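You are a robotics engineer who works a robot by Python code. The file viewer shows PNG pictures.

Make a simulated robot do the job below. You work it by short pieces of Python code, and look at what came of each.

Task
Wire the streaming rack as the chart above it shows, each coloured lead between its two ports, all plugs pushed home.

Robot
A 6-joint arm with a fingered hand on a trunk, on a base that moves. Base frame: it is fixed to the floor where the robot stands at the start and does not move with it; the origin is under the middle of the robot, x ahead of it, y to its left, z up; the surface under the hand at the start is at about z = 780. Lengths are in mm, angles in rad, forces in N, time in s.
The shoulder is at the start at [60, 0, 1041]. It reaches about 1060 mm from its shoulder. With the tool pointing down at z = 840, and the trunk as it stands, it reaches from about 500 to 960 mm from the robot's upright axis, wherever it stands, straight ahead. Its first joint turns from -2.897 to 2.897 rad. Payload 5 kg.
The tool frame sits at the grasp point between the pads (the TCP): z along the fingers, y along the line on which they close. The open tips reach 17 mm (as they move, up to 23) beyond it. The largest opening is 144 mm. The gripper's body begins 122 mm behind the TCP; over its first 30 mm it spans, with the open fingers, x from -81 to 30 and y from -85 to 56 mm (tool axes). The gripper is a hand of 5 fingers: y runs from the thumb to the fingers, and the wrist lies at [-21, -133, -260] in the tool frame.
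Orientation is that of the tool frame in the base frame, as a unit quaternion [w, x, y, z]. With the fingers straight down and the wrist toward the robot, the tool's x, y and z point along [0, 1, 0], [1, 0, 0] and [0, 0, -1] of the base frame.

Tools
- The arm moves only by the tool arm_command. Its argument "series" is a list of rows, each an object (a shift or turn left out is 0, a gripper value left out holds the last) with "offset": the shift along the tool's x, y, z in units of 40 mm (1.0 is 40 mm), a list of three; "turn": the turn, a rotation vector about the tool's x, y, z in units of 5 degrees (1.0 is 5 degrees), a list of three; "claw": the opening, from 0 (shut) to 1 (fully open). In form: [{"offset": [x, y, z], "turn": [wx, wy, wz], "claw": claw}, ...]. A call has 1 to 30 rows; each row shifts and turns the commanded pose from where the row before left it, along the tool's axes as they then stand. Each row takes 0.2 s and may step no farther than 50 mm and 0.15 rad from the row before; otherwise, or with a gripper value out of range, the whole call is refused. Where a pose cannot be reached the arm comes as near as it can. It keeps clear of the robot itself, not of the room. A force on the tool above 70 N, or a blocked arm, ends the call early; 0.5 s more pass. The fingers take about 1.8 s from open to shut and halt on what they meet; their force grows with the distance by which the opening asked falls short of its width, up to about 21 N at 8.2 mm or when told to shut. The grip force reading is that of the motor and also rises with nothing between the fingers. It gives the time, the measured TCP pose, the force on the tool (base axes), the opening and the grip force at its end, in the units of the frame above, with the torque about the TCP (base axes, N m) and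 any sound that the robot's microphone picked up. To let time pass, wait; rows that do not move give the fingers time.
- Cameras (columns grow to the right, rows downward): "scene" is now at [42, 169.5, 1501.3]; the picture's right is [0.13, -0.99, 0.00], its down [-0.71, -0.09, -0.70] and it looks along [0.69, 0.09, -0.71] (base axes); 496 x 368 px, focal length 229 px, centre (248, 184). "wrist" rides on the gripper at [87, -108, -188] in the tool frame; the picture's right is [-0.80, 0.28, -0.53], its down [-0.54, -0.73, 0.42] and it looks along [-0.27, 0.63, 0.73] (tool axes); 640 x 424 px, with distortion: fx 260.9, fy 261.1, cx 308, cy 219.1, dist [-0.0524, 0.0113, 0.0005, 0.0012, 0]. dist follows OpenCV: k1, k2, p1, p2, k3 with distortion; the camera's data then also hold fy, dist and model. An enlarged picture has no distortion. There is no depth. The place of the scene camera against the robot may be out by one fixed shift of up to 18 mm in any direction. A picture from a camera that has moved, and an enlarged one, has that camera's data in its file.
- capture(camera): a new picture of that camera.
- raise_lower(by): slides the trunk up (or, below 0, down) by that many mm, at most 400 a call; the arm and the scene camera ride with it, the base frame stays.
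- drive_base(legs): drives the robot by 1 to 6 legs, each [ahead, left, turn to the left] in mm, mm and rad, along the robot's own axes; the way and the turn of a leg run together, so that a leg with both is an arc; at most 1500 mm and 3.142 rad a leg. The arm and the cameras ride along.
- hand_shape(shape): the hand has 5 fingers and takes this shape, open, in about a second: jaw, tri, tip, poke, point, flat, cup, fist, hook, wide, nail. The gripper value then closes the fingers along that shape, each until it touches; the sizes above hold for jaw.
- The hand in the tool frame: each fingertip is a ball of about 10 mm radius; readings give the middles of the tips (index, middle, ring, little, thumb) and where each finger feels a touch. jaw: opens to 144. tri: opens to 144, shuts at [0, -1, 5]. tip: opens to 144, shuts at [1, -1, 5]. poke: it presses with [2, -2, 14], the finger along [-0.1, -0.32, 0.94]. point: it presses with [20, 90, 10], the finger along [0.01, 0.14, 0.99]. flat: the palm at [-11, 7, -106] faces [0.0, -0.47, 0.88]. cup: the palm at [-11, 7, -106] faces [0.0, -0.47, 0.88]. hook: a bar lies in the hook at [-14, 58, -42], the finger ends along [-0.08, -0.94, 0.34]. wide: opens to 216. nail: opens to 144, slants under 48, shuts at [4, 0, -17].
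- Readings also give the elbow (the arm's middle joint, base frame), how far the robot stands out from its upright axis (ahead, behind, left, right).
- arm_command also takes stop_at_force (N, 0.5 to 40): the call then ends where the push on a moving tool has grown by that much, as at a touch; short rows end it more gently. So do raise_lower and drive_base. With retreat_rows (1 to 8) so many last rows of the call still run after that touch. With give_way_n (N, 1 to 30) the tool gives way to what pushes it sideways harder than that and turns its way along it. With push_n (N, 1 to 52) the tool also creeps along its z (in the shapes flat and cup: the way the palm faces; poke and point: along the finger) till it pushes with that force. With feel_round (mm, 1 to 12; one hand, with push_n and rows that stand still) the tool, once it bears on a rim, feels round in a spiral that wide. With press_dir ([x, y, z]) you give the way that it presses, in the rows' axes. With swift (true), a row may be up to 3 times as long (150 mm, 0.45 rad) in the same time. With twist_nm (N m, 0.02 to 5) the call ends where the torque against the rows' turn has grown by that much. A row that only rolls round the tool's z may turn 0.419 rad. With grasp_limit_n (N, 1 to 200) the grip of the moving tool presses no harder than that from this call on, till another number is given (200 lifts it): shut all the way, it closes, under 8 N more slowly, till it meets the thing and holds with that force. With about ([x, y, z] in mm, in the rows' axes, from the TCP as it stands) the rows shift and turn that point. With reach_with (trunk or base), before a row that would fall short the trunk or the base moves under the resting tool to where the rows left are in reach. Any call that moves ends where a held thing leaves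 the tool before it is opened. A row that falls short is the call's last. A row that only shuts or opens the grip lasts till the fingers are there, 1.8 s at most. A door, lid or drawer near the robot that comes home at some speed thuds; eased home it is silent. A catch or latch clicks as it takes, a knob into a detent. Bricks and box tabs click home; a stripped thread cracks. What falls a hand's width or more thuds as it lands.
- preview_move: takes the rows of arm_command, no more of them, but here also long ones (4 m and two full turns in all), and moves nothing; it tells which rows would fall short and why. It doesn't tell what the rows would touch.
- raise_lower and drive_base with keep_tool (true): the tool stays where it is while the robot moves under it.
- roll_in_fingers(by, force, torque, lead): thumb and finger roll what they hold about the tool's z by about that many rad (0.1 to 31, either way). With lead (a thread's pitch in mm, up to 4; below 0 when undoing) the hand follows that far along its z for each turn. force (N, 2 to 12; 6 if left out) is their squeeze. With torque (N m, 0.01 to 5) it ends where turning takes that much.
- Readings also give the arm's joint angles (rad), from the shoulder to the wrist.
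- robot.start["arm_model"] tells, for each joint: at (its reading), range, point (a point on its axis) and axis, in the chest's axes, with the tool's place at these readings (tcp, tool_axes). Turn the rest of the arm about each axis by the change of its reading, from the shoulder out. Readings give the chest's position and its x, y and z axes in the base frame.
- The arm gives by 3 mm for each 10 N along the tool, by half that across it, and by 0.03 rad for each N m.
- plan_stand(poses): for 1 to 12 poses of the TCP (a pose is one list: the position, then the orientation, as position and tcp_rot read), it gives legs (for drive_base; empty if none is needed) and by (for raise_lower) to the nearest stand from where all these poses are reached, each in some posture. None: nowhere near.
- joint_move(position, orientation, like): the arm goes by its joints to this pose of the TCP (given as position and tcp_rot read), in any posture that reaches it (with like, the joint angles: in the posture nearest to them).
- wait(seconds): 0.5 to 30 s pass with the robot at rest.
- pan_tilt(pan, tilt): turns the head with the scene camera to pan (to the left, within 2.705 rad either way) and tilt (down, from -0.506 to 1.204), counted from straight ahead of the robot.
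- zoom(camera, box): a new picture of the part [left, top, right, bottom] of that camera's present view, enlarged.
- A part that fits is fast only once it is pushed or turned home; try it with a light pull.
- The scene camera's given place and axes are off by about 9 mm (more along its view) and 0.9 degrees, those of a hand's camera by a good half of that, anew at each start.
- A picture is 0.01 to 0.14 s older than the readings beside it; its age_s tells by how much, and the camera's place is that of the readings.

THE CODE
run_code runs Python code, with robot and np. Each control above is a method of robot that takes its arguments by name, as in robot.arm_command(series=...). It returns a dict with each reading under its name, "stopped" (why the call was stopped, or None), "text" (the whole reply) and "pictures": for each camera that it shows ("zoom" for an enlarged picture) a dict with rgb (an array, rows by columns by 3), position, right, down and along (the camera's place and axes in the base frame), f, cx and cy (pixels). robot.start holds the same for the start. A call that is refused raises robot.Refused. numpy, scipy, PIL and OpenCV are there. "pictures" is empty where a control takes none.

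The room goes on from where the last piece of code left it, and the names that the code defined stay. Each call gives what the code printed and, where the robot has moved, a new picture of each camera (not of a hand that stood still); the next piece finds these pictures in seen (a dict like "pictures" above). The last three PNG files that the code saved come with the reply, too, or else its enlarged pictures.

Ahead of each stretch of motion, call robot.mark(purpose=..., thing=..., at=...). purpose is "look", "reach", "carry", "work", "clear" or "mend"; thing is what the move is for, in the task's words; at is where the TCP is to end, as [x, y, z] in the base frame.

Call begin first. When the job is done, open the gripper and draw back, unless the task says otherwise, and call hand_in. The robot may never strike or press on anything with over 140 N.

Request:
begin()

```text
The code runs in /workdir/runs/start0.
time: 0.0
position: [520.1, -35.9, 1158.6]
tcp_rot: [0.0, 0.707, 0.708, 0.0]
contact_force: [-0.2, 0.3, 0.3]
torque: [0.01, 0.03, -0.01]
opening: 143.8
grasp_force: 0.0
shape: jaw
fingertips: [[9.5, 80.7, 5.4], [-16.2, 82.1, 5.9], [-39.1, 83.3, -0.3], [-60.9, 79.3, -26.1], [-0.1, -82.7, 3.0]]
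joint angles: [0.173, -0.337, 0.0, 1.925, -0.159, 1.073, -0.506]
elbow: [-21.9, 14.1, 1388.8]
trunk travel left (down, up): [-450.0, 140.0]
robot x, y, heading: [0.3, 3.3, -0.001]
stands out: [628.0, 319.0, 319.0, 319.0]
chest position: [0.4, -0.6, 1040.6]
chest axes: [[1.0, 0.0, -0.0003], [0.0, 1.0, -0.0003], [0.0003, 0.0003, 1.0]]
head pan, tilt: [0.129, 0.796]
at 0 s; pictures: scene, wrist
```

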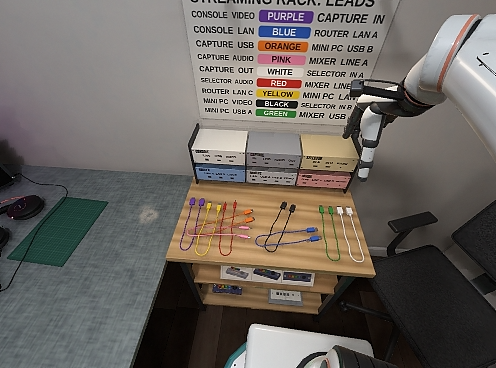

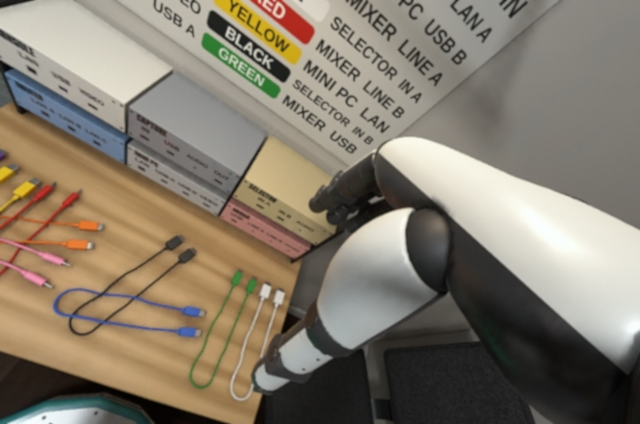

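```python
import pprint
from PIL import Image
s=robot.start
print({k:v for k,v in s.items() if k not in('pictures','text')})
for k,p in s['pictures'].items():
    print(k,{a:b for a,b in p.items() if a!='rgb'})
r=robot.zoom(camera='scene',box=[180,0,400,130])
print(r.keys()); print(r['text'])
for k,p in r['pictures'].items():
    print(k,p['rgb'].shape,{a:b for a,b in p.items() if a!='rgb'})
r=robot.zoom(camera='scene',box=[185,120,365,200])
r=robot.zoom(camera='scene',box=[165,185,380,280])
```

```text
{'stopped': None, 'time': 0.0, 'position': [520.1, -35.9, 1158.6], 'tcp_rot': [0.0, 0.707, 0.708, 0.0], 'contact_force': [-0.2, 0.3, 0.3], 'torque': [0.01, 0.03, -0.01], 'opening': 143.8, 'grasp_force': 0.0, 'shape': 'jaw', 'fingertips': [[9.5, 80.7, 5.4], [-16.2, 82.1, 5.9], [-39.1, 83.3, -0.3], [-60.9, 79.3, -26.1], [-0.1, -82.7, 3.0]], 'joint angles': [0.173, -0.337, 0.0, 1.925, -0.159, 1.073, -0.506], 'elbow': [-21.9, 14.1, 1388.8], 'trunk travel left (down, up)': [-450.0, 140.0], 'robot x, y, heading': [0.3, 3.3, -0.001], 'stands out': [628.0, 319.0, 319.0, 319.0], 'chest position': [0.4, -0.6, 1040.6], 'chest axes': [[1.0, 0.0, -0.0003], [0.0, 1.0, -0.0003], [0.0003, 0.0003, 1.0]], 'head pan, tilt': [0.129, 0.796], 'arm_model': {'at': [0.17226, -0.33667, 0.0, 1.92597, -0.15917, 1.0739, -0.50684], 'range': [[-2.86234, 2.86234], [-1.46608, 2.05949], [0.0, 0.0], [0.03491, 2.56563], [-2.86234, 2.86234], [-2.86234, 2.86234], [-3.00197, 3.00197]], 'point': [[59.7, -0.3, -171.4], [59.7, -0.3, 0.3], [25.1, 5.6, 100.4], [-19.2, 13.2, 347.0], [110.9, -9.4, 383.8], [385.7, -57.2, 378.7], [427.8, -57.2, 322.8]], 'axis': [[0.0003, 0.0003, -1.0], [0.1713, 0.9852, 0.0004], [0.0, 0.0, 0.0], [0.1713, 0.9852, 0.0004], [0.985, -0.1713, -0.0182], [0.6367, 0.7571, -0.146], [0.6021, 0.0002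, -0.7984]], 'slides': [False, False, False, False, False, False, False], 'tcp': [519.1, -35.8, 118.6], 'tool_axes': [[0.0, 1.0, 0.0003], [1.0, 0.0, 0.0004], [0.0004, 0.0003, -1.0]]}}
scene {'position': array([  42. ,  169.5, 1501.3]), 'right': array([ 1.280e-01, -9.918e-01,  3.000e-04]), 'down': array([-0.7085, -0.0917, -0.6997]), 'along': array([ 0.694 ,  0.0894, -0.7144]), 'f': 229.0, 'cx': 248.0, 'cy': 184.0, 'age_s': 0.05}
wrist {'position': array([ 410.7,   51.8, 1347.1]), 'right': array([ 0.2852, -0.7958,  0.5342]), 'down': array([-0.7257, -0.5434, -0.422 ]), 'along': array([ 0.6261, -0.2674, -0.7325]), 'f': 260.9, 'cx': 308.0, 'cy': 219.1, 'fy': 261.1, 'dist': array([-0.0524,  0.0113,  0.0005,  0.0012,  0.    ]), 'model': 'radial', 'age_s': 0.054}
dict_keys(['stopped', 'text', '2.25 times; it has an f, cx and cy of its own', 'pictures'])
2.25 times; it has an f, cx and cy of its own
zoom (368, 496, 3) {'position': array([  42. ,  169.5, 1501.3]), 'right': array([ 1.280e-01, -9.918e-01,  3.000e-04]), 'down': array([-0.7085, -0.0917, -0.6997]), 'along': array([ 0.694 ,  0.0894, -0.7144]), 'f': 516.3, 'cx': 153.3, 'cy': 414.8, 'age_s': 0.05}
at 0 s; pictures: 002_zoom.png, 003_zoom.png, 004_zoom.png
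```

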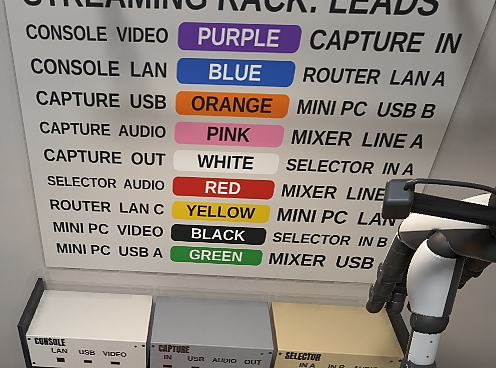

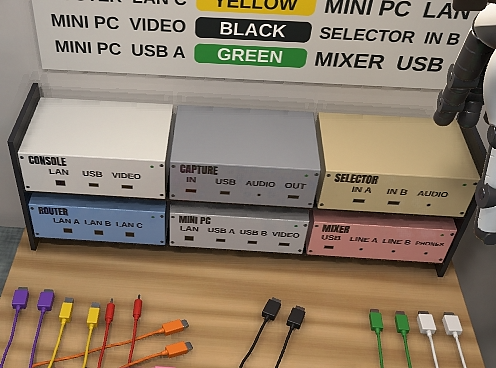

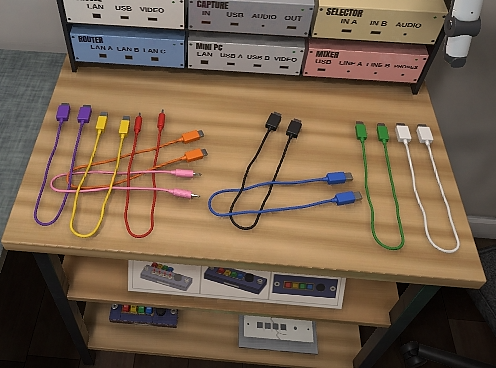

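```python
Z={}
def zoom(cam,box,name=None):
    r=robot.zoom(camera=cam,box=box); p=r['pictures']['zoom']
    if name: Z[name]=p
    return p
zoom('scene',[188,135,268,195],'L')
zoom('scene',[235,135,315,195],'M')
zoom('scene',[285,138,365,198],'R')
```

```text
at 0 s; pictures: 005_zoom.png, 006_zoom.png, 007_zoom.png
```

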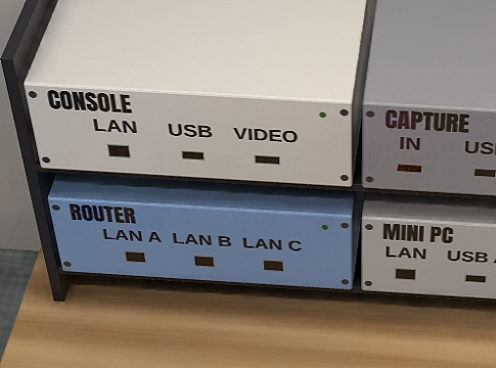

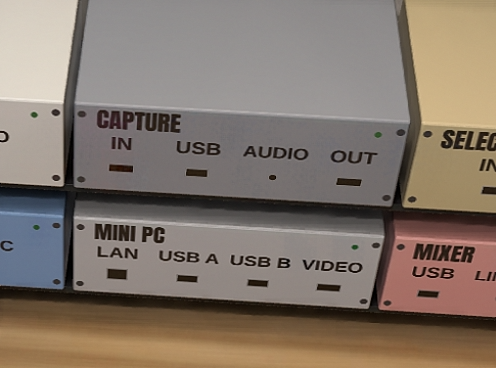

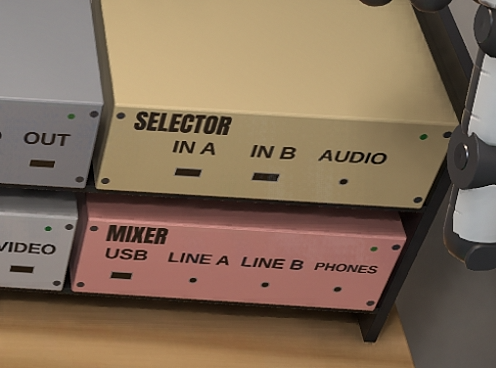

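```python
zoom('scene',[178,190,262,252],'pL')
zoom('scene',[248,190,332,252],'pM')
zoom('scene',[300,198,384,260],'pR')
```

```text
at 0 s; pictures: 008_zoom.png, 009_zoom.png, 010_zoom.png
```

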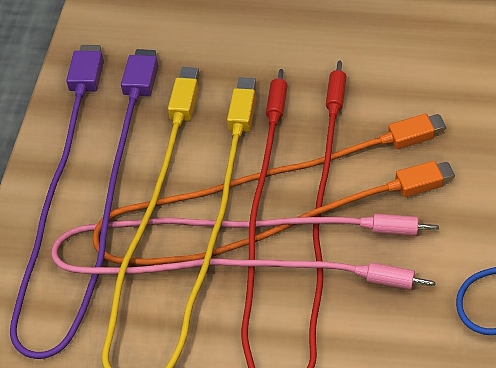

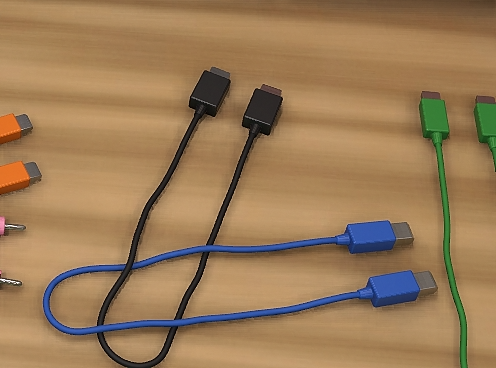

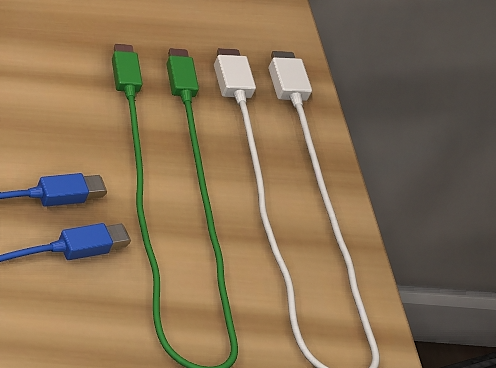

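```python
import cv2
from scipy.spatial.transform import Rotation as Rot
from scipy.optimize import least_squares
def ray(p,u,v):
    if 'dist' in p and p.get('dist') is not None:
        K=np.array([[p['f'],0,p['cx']],[0,p.get('fy',p['f']),p['cy']],[0,0,1.]])
        xy=cv2.undistortPoints(np.array([[[u,v]]],float),K,np.array(p['dist'],float))[0,0]
    else:
        xy=[(u-p['cx'])/p['f'],(v-p['cy'])/p.get('fy',p['f'])]
    d=xy[0]*np.array(p['right'])+xy[1]*np.array(p['down'])+np.array(p['along'])
    return np.array(p['position'],float),d/np.linalg.norm(d)
def proj(p,X):
    X=np.atleast_2d(X)-np.array(p['position'])
    c=np.stack([X@np.array(p['right']),X@np.array(p['down']),X@np.array(p['along'])],1)
    x=c[:,0]/c[:,2];y=c[:,1]/c[:,2]
    if p.get('dist') is not None:
        k1,k2,p1,p2,k3=p['dist'];r2=x*x+y*y;rad=1+k1*r2+k2*r2*r2+k3*r2**3
        x,y=x*rad+2*p1*x*y+p2*(r2+2*x*x),y*rad+p1*(r2+2*y*y)+2*p2*x*y
    return np.stack([x*p['f']+p['cx'],y*p.get('fy',p['f'])+p['cy']],1)
def onz(p,u,v,z):
    o,d=ray(p,u,v);return o+d*(z-o[2])/d[2]
def tri(obs):
    A=np.zeros((3,3));b=np.zeros(3)
    rs=[ray(*o) for o in obs]
    for o,d in rs:
        M=np.eye(3)-np.outer(d,d);A+=M;b+=M@o
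    X=np.linalg.solve(A,b)
    return X,[round(float(np.linalg.norm(np.cross(X-o,d))),1) for o,d in rs]
np.set_printoptions(precision=1,suppress=True,linewidth=160)
zoom('wrist',[0,30,170,170],'wL')
zoom('wrist',[110,100,260,220],'wM')
zoom('wrist',[200,160,350,270],'wR')
for k in ['wL','wM','wR']: print(Z[k]['rgb'].shape,Z[k]['f'],Z[k]['cx'],Z[k]['cy'],Z[k]['along'])
```

```text
(422, 640, 3) 723.5 972.2 560.9 [ 0.6 -0.3 -0.7]
(422, 640, 3) 883.1 750.5 419.3 [ 0.6 -0.3 -0.7]
(422, 640, 3) 990.2 447.8 227.2 [ 0.6 -0.3 -0.7]
at 0 s; pictures: 011_zoom.png, 012_zoom.png, 013_zoom.png
```

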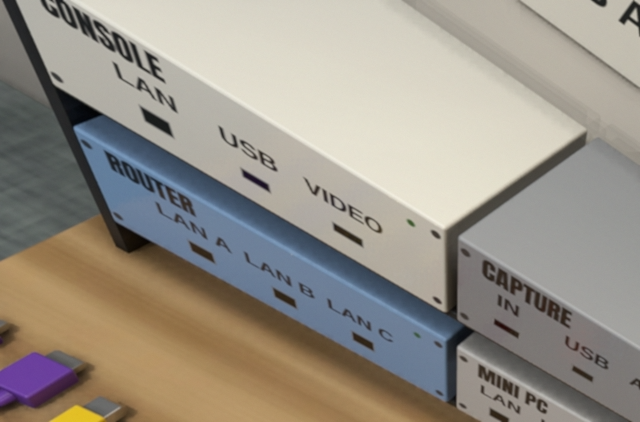

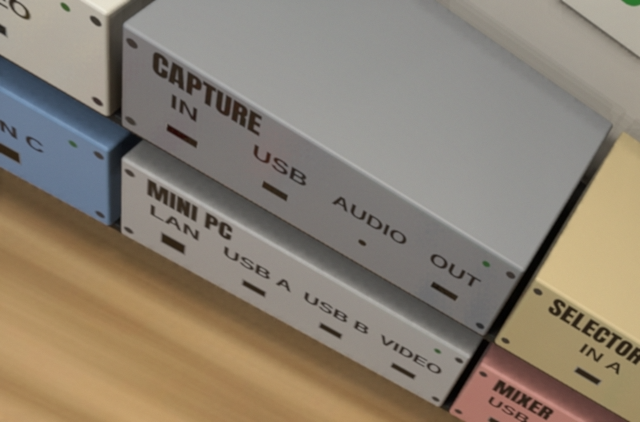

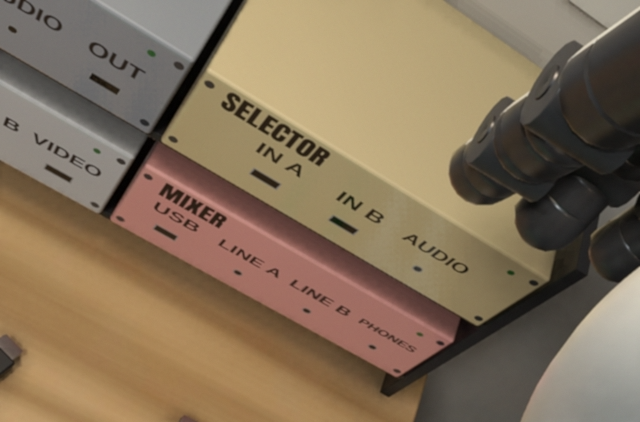

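```python
PO={
'con_lan':[('L',119,151),('wL',157,122)],
'con_usb':[('L',193,155.5),('wL',256,180)],
'con_vid':[('L',267,160),('wL',348,234.5)],
'rt_a':[('L',135.5,257),('wL',202,251)],
'rt_b':[('L',204,261),('wL',285,297)],
'rt_c':[('L',273,265.5),('wL',363,342)],
'cap_in':[('M',121,168.5),('wM',182,136)],
'cap_usb':[('M',197,173),('wM',275,191)],
'cap_aud':[('M',272.5,177.5),('wM',362,242)],
'cap_out':[('M',349,182),('wM',444,291)],
'pc_lan':[('M',117,274),('wM',173,243)],
'pc_a':[('M',187,279),('wM',254,288)],
'pc_b':[('M',258,283),('wM',330,331)],
'pc_vid':[('M',329,287.5),('wM',403,371)],
'sel_a':[('R',188,172.5),('wR',265,179)],
'sel_b':[('R',265.5,177),('wR',343,225)],
'sel_aud':[('R',343.5,181.5),('wR',417.5,268.5)],
'mx_usb':[('R',121,275.5),('wR',165.5,233.5)],
'mx_a':[('R',193,280),('wR',238,272.5)],
'mx_b':[('R',265,284.5),('wR',306.5,310.5)],
'mx_ph':[('R',337,289),('wR',372,347)],
}
P0={}
for k,o in PO.items():
    X,e=tri([(Z[a],u,v) for a,u,v in o]);P0[k]=X;print(k,X,e)
zoom('wrist',[0,150,130,300],'wpL')
zoom('wrist',[130,220,300,340],'wpM')
```

```text
con_lan [688.3 409.  946.4] [0.8, 0.8]
con_usb [691.1 363.3 946. ] [0.2, 0.2]
con_vid [694.  317.8 945.2] [0.1, 0.1]
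rt_a [690.1 410.3 853.9] [0.8, 0.8]
rt_b [693.  364.6 853.3] [0.6, 0.6]
rt_c [695.2 318.4 852.6] [0.8, 0.8]
cap_in [699.4 230.8 943.9] [0.7, 0.7]
cap_usb [702.6 184.7 943. ] [1.0, 1.0]
cap_aud [707.  138.9 940.9] [1.4, 1.4]
cap_out [711.1  92.4 938.9] [1.4, 1.4]
pc_lan [701.4 231.5 850.7] [0.2, 0.2]
pc_a [705.4 185.6 848.2] [0.4, 0.4]
pc_b [707.5 138.9 848.4] [0.5, 0.5]
pc_vid [712.1  92.4 845.7] [0.7, 0.7]
sel_a [722.1   2.5 931.7] [1.2, 1.2]
sel_b [728.5 -45.9 927.6] [0.9, 0.9]
sel_aud [735.4 -95.6 923.1] [0.4, 0.4]
mx_usb [718.5  26.7 841.3] [0.1, 0.1]
mx_a [724.3 -21.2 837.5] [0.2, 0.2]
mx_b [728.9 -69.3 834.7] [0.0, 0.0]
mx_ph [ 733.2 -117.6  832.4] [0.6, 0.6]
at 0 s; pictures: 014_zoom.png, 015_zoom.png
```

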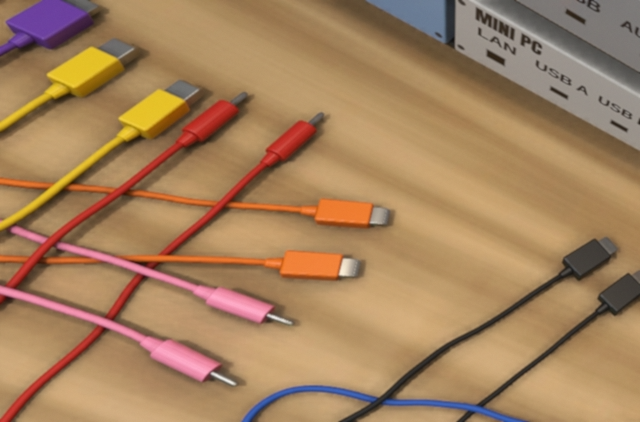

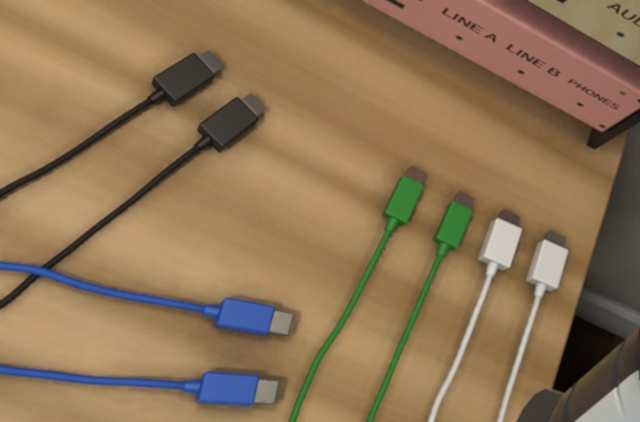

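```python
def adj(p,c):
    # c: rotvec(3, camera axes), shift(3, camera axes)
    q=dict(p);R=np.stack([p['right'],p['down'],p['along']],1)
    U,_,Vt=np.linalg.svd(R);R=U@Vt
    R2=R@Rot.from_rotvec(c[:3]).as_matrix()
    q['right'],q['down'],q['along']=R2.T;q['position']=np.array(p['position'])+R@c[3:]
    return q
top=['con_lan','con_usb','con_vid','cap_in','cap_usb','cap_aud','cap_out','sel_a','sel_b','sel_aud']
bot=[k for k in PO if k not in top]
TP={ # plug body top centres
'y1':[('pL',182,92),('wpL',84,67)],'y2':[('pL',242,102),('wpL',154,108)],
'r1':[('pL',277,97),('wpL',211,120)],'r2':[('pL',335,89),('wpL',293,140)],
'o1':[('pL',412,129),('wpL',344,211)],'o2':[('pL',420,177),('wpL',311,264)],
'p1':[('pL',395,224),('wpL',239,304)],'p2':[('pL',390,276),('wpL',185,360)],
'k1':[('pM',210,89),('wpM',182,76)],'k2':[('pM',263,107),('wpM',229,121)],
'b1':[('pM',371,235),('wpM',246,313)],'b2':[('pM',394,287),('wpM',228,387)],
'g1':[('pR',126,68),('wpM',404,198)],'g2':[('pR',182,73),('wpM',454,224)],
'w1':[('pR',234,73),('wpM',501,241)],'w2':[('pR',290,76),('wpM',548,263)]}
names=list(PO);tn=list(TP)
def res(x):
    cs,cw=x[:6],x[6:12];x0,yaw,zt,zb=x[12:16];ys=x[16:16+len(names)];T=x[16+len(names):].reshape(-1,3)
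    C={k:adj(Z[k],cw if k[0]=='w' else cs) for k in Z}
    r=[]
    for k,y in zip(names,ys):
        X=np.array([x0-yaw*(y-150),y,zt if k in top else zb])
        for a,u,v in PO[k]: r+=list((proj(C[a],X)[0]-[u,v])/0.7)
    for k,X in zip(tn,T):
        for a,u,v in TP[k]: r+=list((proj(C[a],X)[0]-[u,v])/2)
        r.append((X[2]-T[:,2].mean())/1.5)
    r.append((T[:,2].mean()-791)/5)
    r+=list(cs[:3]/0.012)+list(cs[3:]/11)+list(cw[:3]/0.007)+list(cw[3:]/4)
    return np.array(r)
x0=np.r_[np.zeros(12),705,0.08,940,848,[P0[k][1] for k in names],np.concatenate([onz(Z[TP[k][0][0]],*TP[k][0][1:],791) for k in tn])]
sol=least_squares(res,x0);x=sol.x
np.set_printoptions(precision=3)
print(sol.cost,x[:6],x[6:12],x[12:16]);np.set_printoptions(precision=1)
CS,CW=x[:6].copy(),x[6:12].copy()
P1={k:np.array([x[12]-x[13]*(y-150),y,x[14] if k in top else x[15]]) for k,y in zip(names,x[16:])}
for k in P1: print(k,P1[k])
T1=dict(zip(tn,x[16+len(names):].reshape(-1,3)))
for k in T1: print(k,T1[k])
sc=adj(robot.start['pictures']['scene'],CS)
for n,(u,v) in dict(fl=(166,259),fr=(376,276),bl=(192,180),br=(352,193)).items(): print(n,onz(sc,u,v,780))
```

```text
12.79136014636807 [-0.007  0.003 -0.011 -8.349 -2.094 -8.813] [-0.    -0.005  0.004 -0.103  0.895  2.289] [712.52    0.054 932.101 838.373]
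con_lan [697.8 421.6 932.1]
con_usb [700.3 374.3 932.1]
con_vid [702.9 327.  932.1]
rt_a [697.8 421.6 838.4]
rt_b [700.3 374.3 838.4]
rt_c [702.9 326.7 838.4]
cap_in [707.8 237.1 932.1]
cap_usb [710.4 189.6 932.1]
cap_aud [712.9 142.4 932.1]
cap_out [715.5  95.  932.1]
pc_lan [707.8 237.1 838.4]
pc_a [710.4 189.7 838.4]
pc_b [712.9 142.2 838.4]
pc_vid [715.5  94.8 838.4]
sel_a [720.4   5.  932.1]
sel_b [723.  -42.3 932.1]
sel_aud [725.5 -89.8 932.1]
mx_usb [719.1  28.6 838.4]
mx_a [721.7 -18.8 838.4]
mx_b [724.3 -66.1 838.4]
mx_ph [ 726.8 -113.4  838.4]
y1 [581.1 400.4 793.5]
y2 [578.4 359.3 793.7]
r1 [588.  336.1 792.7]
r2 [601.3 298.1 792.2]
o1 [575.3 243.4 792.6]
o2 [537.7 233.2 792.7]
p1 [500.8 243.9 792.6]
p2 [464.5 241.2 792.2]
k1 [627.4 106.5 793.1]
k2 [617.4  70.3 792.9]
b1 [527.5   3.8 792.3]
b2 [491.8  -7.9 792.4]
g1 [627.5 -43.3 792.6]
g2 [628.5 -80.  792.6]
w1 [ 633.6 -114.1  792.6]
w2 [ 636.1 -150.7  792.6]
fl [350.  489.1 780. ]
fr [ 387.9 -197.4  780. ]
bl [724.4 515.9 780. ]
br [ 746.6 -185.3  780. ]
at 0 s; pictures: none, as the robot has not moved
```

```python
AM=robot.start['arm_model']
q0=np.array(AM['at']);RNG=np.array(AM['range']);PT=np.array(AM['point']);AX=np.array(AM['axis'])
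TA=np.array(AM['tool_axes']).T
def fk(q,chest=np.array([0.4,-0.6,1040.6]),Rc=np.eye(3),pts=False):
    R=np.eye(3);t=np.zeros(3);L=[]
    for i in range(7):
        L.append(Rc@(R@PT[i]+t)+chest)
        if i==2: continue
        Ri=Rot.from_rotvec(AX[i]/np.linalg.norm(AX[i])*(q[i]-q0[i])).as_matrix()
        t=t+R@(PT[i]-Ri@PT[i]);R=R@Ri
    p=Rc@(R@np.array(AM['tcp'])+t)+chest
    if pts: return p,Rc@R@TA,np.array(L)
    return p,Rc@R@TA
IDX=[0,1,3,4,5,6]
def ik(p,R,qi,chest=np.array([0.4,-0.6,1040.6]),Rc=np.eye(3)):
    def f(v):
        q=np.zeros(7);q[IDX]=v;pp,RR=fk(q,chest,Rc)
        return np.r_[pp-p,300*Rot.from_matrix(R.T@RR).as_rotvec()]
    v0=np.clip(np.array(qi)[IDX],RNG[IDX,0]+1e-3,RNG[IDX,1]-1e-3)
    s=least_squares(f,v0,bounds=(RNG[IDX,0],RNG[IDX,1]),max_nfev=60)
    q=np.zeros(7);q[IDX]=s.x
    return q,np.linalg.norm(s.fun)
def Rtool(yaw,pitch,roll=0):
    # plug axis heading 'yaw'; fingers pitched forward by 'pitch'; roll about plug axis
    B=np.array([[np.cos(pitch),0,np.sin(pitch)],[0,-1,0],[np.sin(pitch),0,-np.cos(pitch)]])
    return Rot.from_euler('z',yaw).as_matrix()@Rot.from_euler('x',roll).as_matrix()@B
def quat(R):
    x,y,z,w=Rot.from_matrix(R).as_quat();return [float(w),float(x),float(y),float(z)]
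def q2R(q): return Rot.from_quat([q[1],q[2],q[3],q[0]]).as_matrix()
def track(p0,R0,p1,R1,q,n=12,**kw):
    rv=Rot.from_matrix(R0.T@R1).as_rotvec();w=0
    for s in np.linspace(0,1,n+1)[1:]:
        q,e=ik(p0+(p1-p0)*s,R0@Rot.from_rotvec(rv*s).as_matrix(),q,**kw);w=max(w,e)
    return q,w
np.set_printoptions(precision=2)
ps,Rs=fk(q0)
for pit in [0,20,30,40]:
    print('pitch',pit)
    for n,p,yaw in [('y1',[581,400,790],0.1),('k1',[627,106,790],-0.2),('w2',[636,-150,790],0.05),('rt_a',[670,420,838],.054),('mxb',[700,-66,838],.054),('con',[670,420,932],.054),('sel',[700,-90,932],.054)]:
        q,w=track(ps,Rs,np.array(p,float),Rtool(yaw,np.radians(pit)),q0)
        print(n,q,round(w,1))
    for n,p,yaw in [('o1',[575,243,790],-1.25),('p2',[464,241,790],-1.65),('b2',[492,-8,790],-1.35)]:
        pm=np.array([p[0],p[1],900.]);Rm=Rtool(0,np.radians(pit))
        q,w=track(ps,Rs,pm,Rm,q0)
        q,w=track(pm,Rm,np.array(p,float),Rtool(yaw,np.radians(pit)),q)
        print(n,q,round(w,1))
zoom('scene',[320,60,440,190])
```

```text
pitch 0
y1 [-0.83  1.07  0.    0.91 -1.12  1.98  1.74] 0.0
k1 [-0.4   0.76  0.    1.46 -1.02  1.61  1.93] 0.0
w2 [ 0.03  0.59  0.    1.76 -1.14  1.09  1.77] 0.0
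rt_a [-0.76  1.38  0.    0.21 -1.45  2.44  1.25] 26.5
mxb [-0.11  0.68  0.    1.48 -1.1   1.35  1.61] 0.0
con [-0.76  1.27  0.    0.21 -1.62  2.62  1.05] 35.9
sel [-0.07  0.56  0.    1.42 -1.12  1.49  1.41] 0.0
o1 [-0.45  1.01  0.    1.02 -0.69  2.18  2.49] 0.0
p2 [-0.44  0.7   0.    1.58 -0.23  1.74  2.99] 0.0
b2 [-0.08  0.62  0.    1.72 -0.62  1.74  2.5 ] 0.0
pitch 20
y1 [-0.92  0.89  0.    1.29 -1.15  1.6   2.32] 0.0
k1 [-0.49  0.64  0.    1.75 -1.16  1.33  2.5 ] 0.0
w2 [ 0.05  0.46  0.    2.07 -1.49  0.74  2.5 ] 0.0
rt_a [-0.84  1.12  0.    0.76 -1.28  1.9   1.97] 0.0
mxb [-0.12  0.5   0.    1.83 -1.27  0.95  2.24] 0.0
con [-0.84  1.05  0.    0.65 -1.39  2.1   1.75] 0.0
sel [-0.07  0.35  0.    1.79 -1.17  1.04  1.98] 0.0
o1 [-0.57  1.1   0.    0.91 -0.99  2.34  2.65] 0.0
p2 [-0.53  0.94  0.    1.23 -0.64  2.21  3.  ] 34.2
b2 [-0.23  0.65  0.    1.74 -0.8   1.73  2.88] 0.0
pitch 30
y1 [-0.96  0.86  0.    1.42 -1.25  1.51  2.6 ] 0.0
k1 [-0.54  0.63  0.    1.86 -1.3   1.26  2.79] 0.0
w2 [ 0.06  0.44  0.    2.19 -1.86  0.69  2.99] 0.0
rt_a [-0.88  1.02  0.    0.99 -1.31  1.72  2.29] 0.0
mxb [-0.12  0.46  0.    1.98 -1.51  0.83  2.65] 0.0
con [-0.88  0.92  0.    0.93 -1.37  1.87  2.11] 0.0
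sel [-0.07  0.29  0.    1.95 -1.34  0.87  2.33] 0.0
o1 [-0.62  1.18  0.    0.81 -1.19  2.49  2.66] 0.0
p2 [-0.59  1.06  0.    1.06 -0.87  2.44  3.  ] 32.1
b2 [-0.3   0.7   0.    1.71 -0.91  1.79  3.  ] 6.5
pitch 40
y1 [-1.01  0.86  0.    1.5  -1.39  1.47  2.85] 0.0
k1 [-0.58  0.65  0.    1.9  -1.43  1.28  3.  ] 12.5
w2 [ 0.04  0.42  0.    2.18 -1.84  0.7   3.  ] 45.3
rt_a [-0.91  0.99  0.    1.13 -1.41  1.62  2.56] 0.0
mxb [-0.13  0.45  0.    2.06 -1.77  0.81  3.  ] 9.7
con [-0.91  0.86  0.    1.11 -1.44  1.74  2.4 ] 0.0
sel [-0.08  0.26  0.    2.08 -1.62  0.78  2.76] 0.0
o1 [-0.67  1.29  0.    0.69 -1.5   2.74  2.54] 0.0
p2 [-0.64  1.15  0.    0.97 -1.07  2.63  3.  ] 19.8
b2 [-0.34  0.8   0.    1.61 -1.06  1.97  3.  ] 31.3
at 0 s; pictures: 016_zoom.png
```

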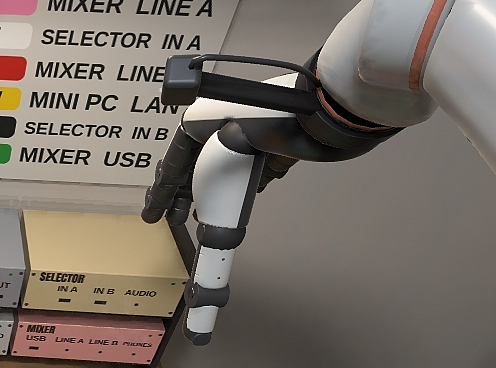

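```python
def show(img,name,scale=1):
    im=Image.fromarray(np.ascontiguousarray(img))
    if scale!=1: im=im.resize((int(im.width*scale),int(im.height*scale)),Image.LANCZOS)
    im.save(name+'.png')
p=zoom('scene',[172,200,255,261],'cL');show(p['rgb'][40:,:400],'a',2.6)
p=zoom('wrist',[0,200,105,290],'wcL');show(p['rgb'],'b',1.5)
p=zoom('wrist',[40,270,160,345],'wcM');show(p['rgb'],'c',1.5)
```

```text
at 0 s; pictures: a.png, b.png, c.png
```

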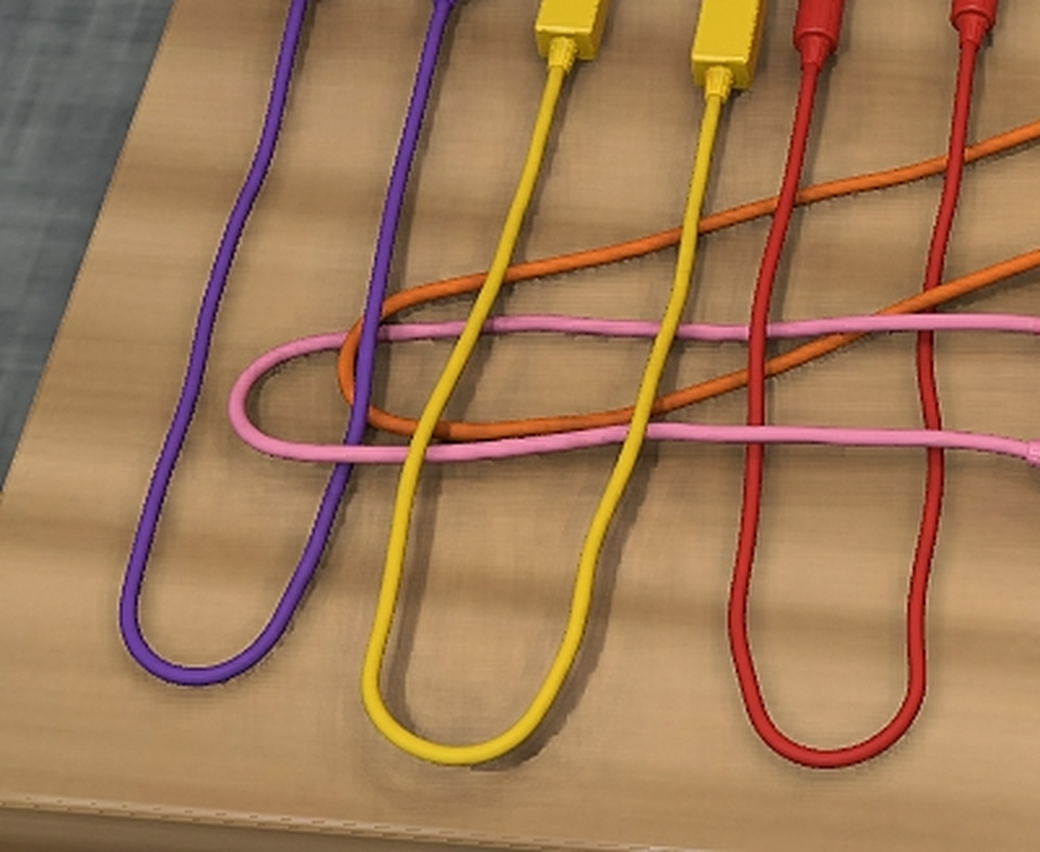

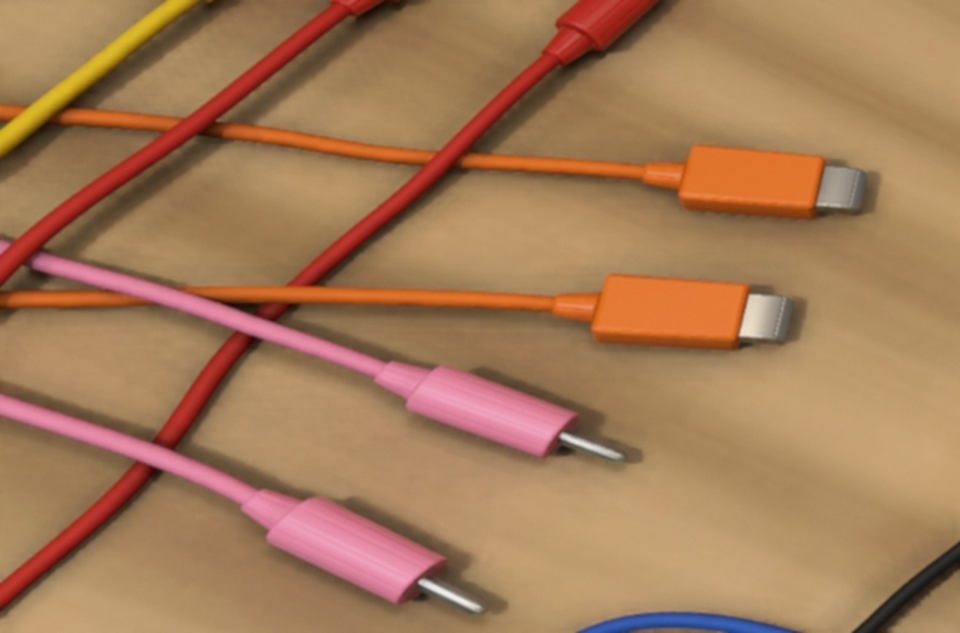

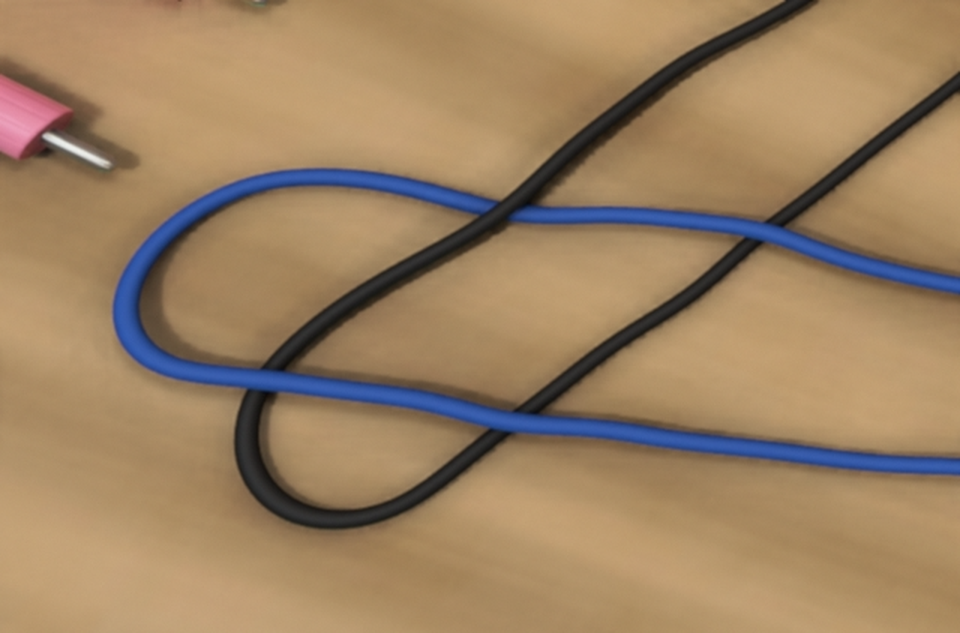

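```python
from PIL import ImageDraw
def topdown(z=784,xr=(340,740),yr=(-220,520),s=2.0,name='top',grid=True):
    base=robot.capture(camera='scene')['pictures']['scene'];b=adj(base,CS)
    W=int((yr[1]-yr[0])*s);H=int((xr[1]-xr[0])*s)
    jj,ii=np.meshgrid(np.arange(W),np.arange(H))
    X=np.stack([xr[1]-ii/s,yr[1]-jj/s,np.full(ii.shape,z,float)],-1).reshape(-1,3)
    uv=proj(b,X);lo=np.maximum(uv.min(0),0);hi=np.minimum(uv.max(0),[496,368])
    out=np.zeros((H,W,3),np.uint8)
    for u in np.arange(lo[0]-2,hi[0],78):
        for v in np.arange(lo[1]-2,hi[1],56):
            u0=int(min(max(u,0),496-84));v0=int(min(max(v,0),368-62))
            p=zoom('scene',[u0,v0,u0+84,v0+62]);m=proj(adj(p,CS),X).reshape(H,W,2).astype(np.float32)
            ok=(m[...,0]>2)&(m[...,0]<493)&(m[...,1]>2)&(m[...,1]<365)
            out[ok]=cv2.remap(p['rgb'],m[...,0],m[...,1],cv2.INTER_CUBIC)[ok]
    im=Image.fromarray(out);d=ImageDraw.Draw(im)
    if grid:
        for gx in range(int(np.ceil(xr[0]/50)*50),int(xr[1]),50):
            d.text((2,(xr[1]-gx)*s-5),str(gx),fill=(255,255,0))
            for gy in range(int(np.ceil(yr[0]/50)*50),int(yr[1]),50):
                a,bb=(yr[1]-gy)*s,(xr[1]-gx)*s;d.line([a-3,bb,a+3,bb],fill=(0,255,255));d.line([a,bb-3,a,bb+3],fill=(0,255,255))
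        for gy in range(int(np.ceil(yr[0]/50)*50),int(yr[1]),50): d.text(((yr[1]-gy)*s-8,H-12),str(gy),fill=(255,255,0))
    im.save(name+'.png');return out
TD=topdown()
```

```text
at 0 s; pictures: top.png
```

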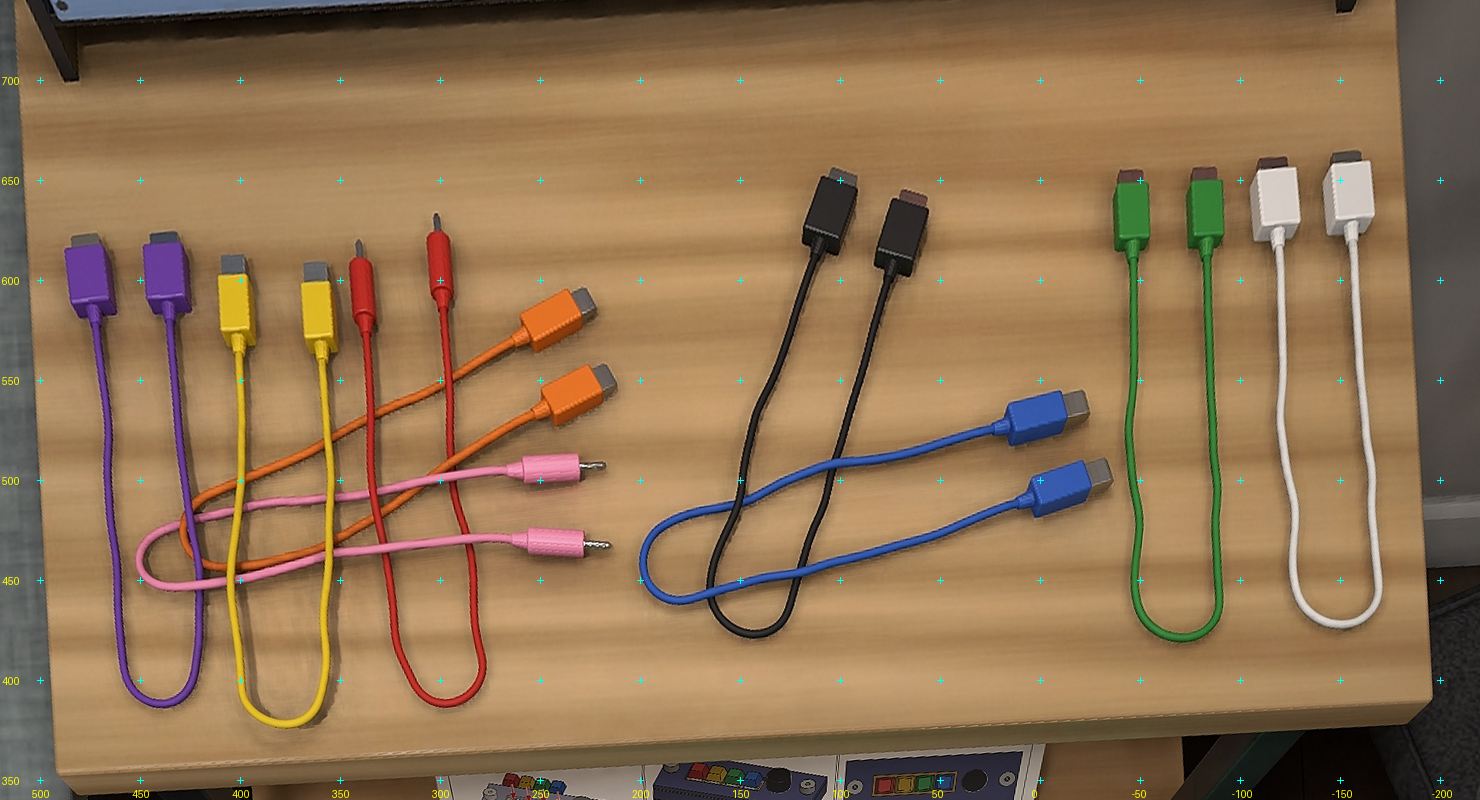

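```python
from scipy.spatial.transform import Slerp
from scipy.interpolate import PchipInterpolator
ST={'r':robot.start};LOG=[]
def pose(r=None):
    r=r or ST['r'];return np.array(r['position'],float),q2R(r['tcp_rot'])
def ypr(R):
    y=-R[:,1];yaw=np.arctan2(-y[0],y[1]);roll=np.arcsin(y[2])
    B=(Rot.from_euler('z',yaw).as_matrix()@Rot.from_euler('x',roll).as_matrix()).T@R
    return yaw,np.arctan2(B[2,0],B[0,0]),roll
def rep(r):
    ST['r']=r;LOG.append(r);p,R=pose(r);a=ypr(R)
    print('t',r['time'],'p',p,'yaw %.3f pitch %.1f roll %.1f'%(a[0],np.degrees(a[1]),np.degrees(a[2])),'F',r['contact_force'],'open',r['opening'],'grip',r['grasp_force'],'stop',r['stopped'])
    known=('time','position','tcp_rot','contact_force','torque','opening','grasp_force','shape','fingertips','joint angles','elbow','trunk travel','robot x','stands out','chest','head pan')
    for l in r['text'].split('\n'):
        if l.strip() and not l.startswith(known): print('   >',l)
    return r
def plan(wps,start=None,step=40,astep=0.13,ease=True):
    # wps: (p,(yaw,pitch,roll)); smooth path through them
    p0,R0=start or pose()
    V=[np.r_[p0,ypr(R0)]]+[np.r_[w[0],w[1]] for w in wps];V=np.array(V,float)
    d=np.maximum(np.linalg.norm(np.diff(V[:,:3],axis=0),axis=1)/step,np.linalg.norm(np.diff(V[:,3:],axis=0),axis=1)/astep)+1e-6
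    s=np.r_[0,np.cumsum(d)];f=PchipInterpolator(s,V) if len(V)>2 else (lambda t:V[0]+np.outer(t/s[-1],V[1]-V[0]))
    t=np.linspace(0,s[-1],400);W=f(t)
    dd=np.maximum(np.linalg.norm(np.diff(W[:,:3],axis=0),axis=1)/step,np.linalg.norm(np.diff(W[:,3:],axis=0),axis=1)/astep)+1e-9
    c=np.r_[0,np.cumsum(dd)];n=int(np.ceil(c[-1]+(1.0 if ease and c[-1]>1 else 0)))
    w=np.ones(n)
    if ease and n>2: w[0]=w[-1]=0.5
    u=np.cumsum(w)/w.sum()*c[-1];W=f(np.interp(u,c,t))
    return [(v[:3],Rtool(*v[3:])) for v in W]
def rows(path,start=None,claw=None):
    p,R=start or pose();out=[];n=len(path)
    for i,(p1,R1) in enumerate(path):
        row={'offset':[float(a) for a in R.T@(p1-p)/40],'turn':[float(a) for a in Rot.from_matrix(R.T@R1).as_rotvec()/np.radians(5)]}
        if claw is not None: row['claw']=float(claw/144)
        out.append(row);p,R=p1,R1
    return out
def go(wps,claw=None,step=40,astep=0.13,prev=False,**kw):
    rs=rows(plan(wps,step=step,astep=astep),claw=claw)
    if prev: print(len(rs),robot.preview_move(series=rs[:30])['text']);return
    for i in range(0,len(rs),30):
        r=rep(robot.arm_command(series=rs[i:i+30],**kw))
        if r['stopped']: break
    return r
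PIT=np.radians(20)
go([([500,-20,1010],(0.0,PIT,0))],prev=True)
robot.mark(purpose='reach',thing='blue lead, first plug',at=[492,-8,800])
r=rep(robot.hand_shape(shape='nail'));print(r['fingertips'])
r=go([([500,-20,1010],(0.0,PIT,0))],claw=30);print(r['text'])
```

```text
14 every row is in reach
fingertips at the last pose, as now bent (base frame): [[509.0, -100.0, 1009.0], [486.0, -101.0, 999.0], [463.0, -102.0, 997.0], [433.0, -99.0, 1014.0], [501.0, 64.0, 1008.0]]
t 0.9 p [ 519.9  -36.  1158.9] yaw 1.571 pitch 0.0 roll -0.0 F [0.1, -0.2, 0.3] open 139.7 grip 0.1 stop None
[[1.6, 76.1, 6.2], [-12.7, -5.2, -59.8], [-37.1, -10.1, -76.0], [-51.4, -12.8, -80.6], [-0.1, -82.7, 3.0]]
t 4.2 p [ 499.8  -18.1 1011.1] yaw -0.005 pitch 20.4 roll -0.3 F [0.1, 0.7, 0.2] open 29.4 grip 0.1 stop None
   > joints allow a turn about the tool's z of: [2.269, -0.873]
time: 4.2
position: [499.8, -18.1, 1011.1]
tcp_rot: [0.003, 0.984, -0.002, 0.177]
contact_force: [0.1, 0.7, 0.2]
torque: [-0.01, 0.02, 0.01]
opening: 29.4
grasp_force: 0.1
shape: nail
fingertips: [[2.7, 24.4, -15.8], [-13.7, -6.5, -66.9], [-34.8, -9.7, -79.2], [-51.8, -11.7, -87.0], [2.9, -25.9, -18.1]]
joint angles: [-0.337, -0.209, 0.0, 2.243, -1.197, 1.388, 1.984]
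elbow: [28.3, -12.7, 1393.5]
joints allow a turn about the tool's z of: [2.269, -0.873]
trunk travel left (down, up): [-450.0, 140.0]
robot x, y, heading: [0.3, 3.3, -0.001]
stands out: [527.0, 319.0, 319.0, 319.0]
chest position: [0.4, -0.4, 1040.6]
chest axes: [[1.0, 0.0, -0.0003], [0.0, 1.0, -0.0005], [0.0003, 0.0005, 1.0]]
head pan, tilt: [0.129, 0.796]
at 4 s; pictures: scene, wrist
```

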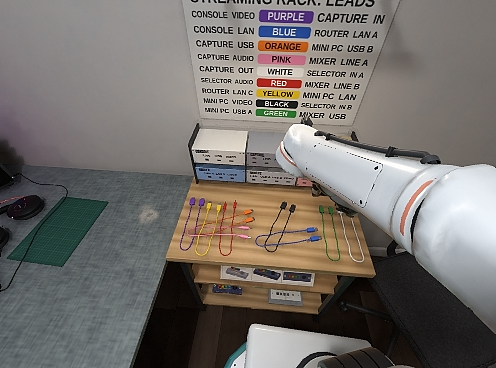

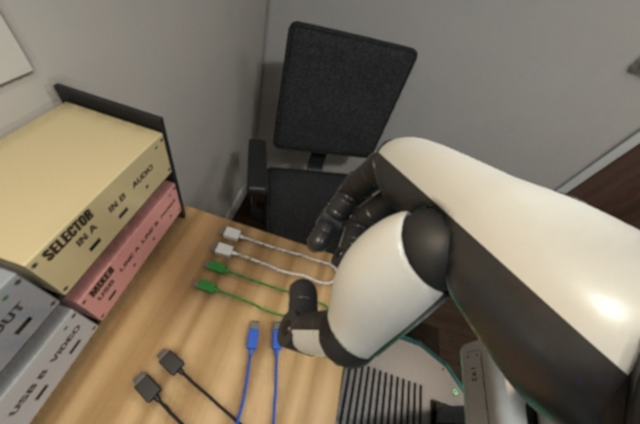

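```python
p=zoom('wrist',[240,190,400,370],'f1');show(p['rgb'],'a',1.5)
p=zoom('wrist',[0,120,200,330],'w1a');show(p['rgb'],'b',1.5)
p=zoom('wrist',[110,210,330,424],'w1b');show(p['rgb'],'c',1.5)
print(seen['wrist']['position'],pose()[0])
```

```text
[ 517.2   90.1 1216. ] [ 499.8  -18.1 1011.1]
at 4 s; pictures: a.png, b.png, c.png
```

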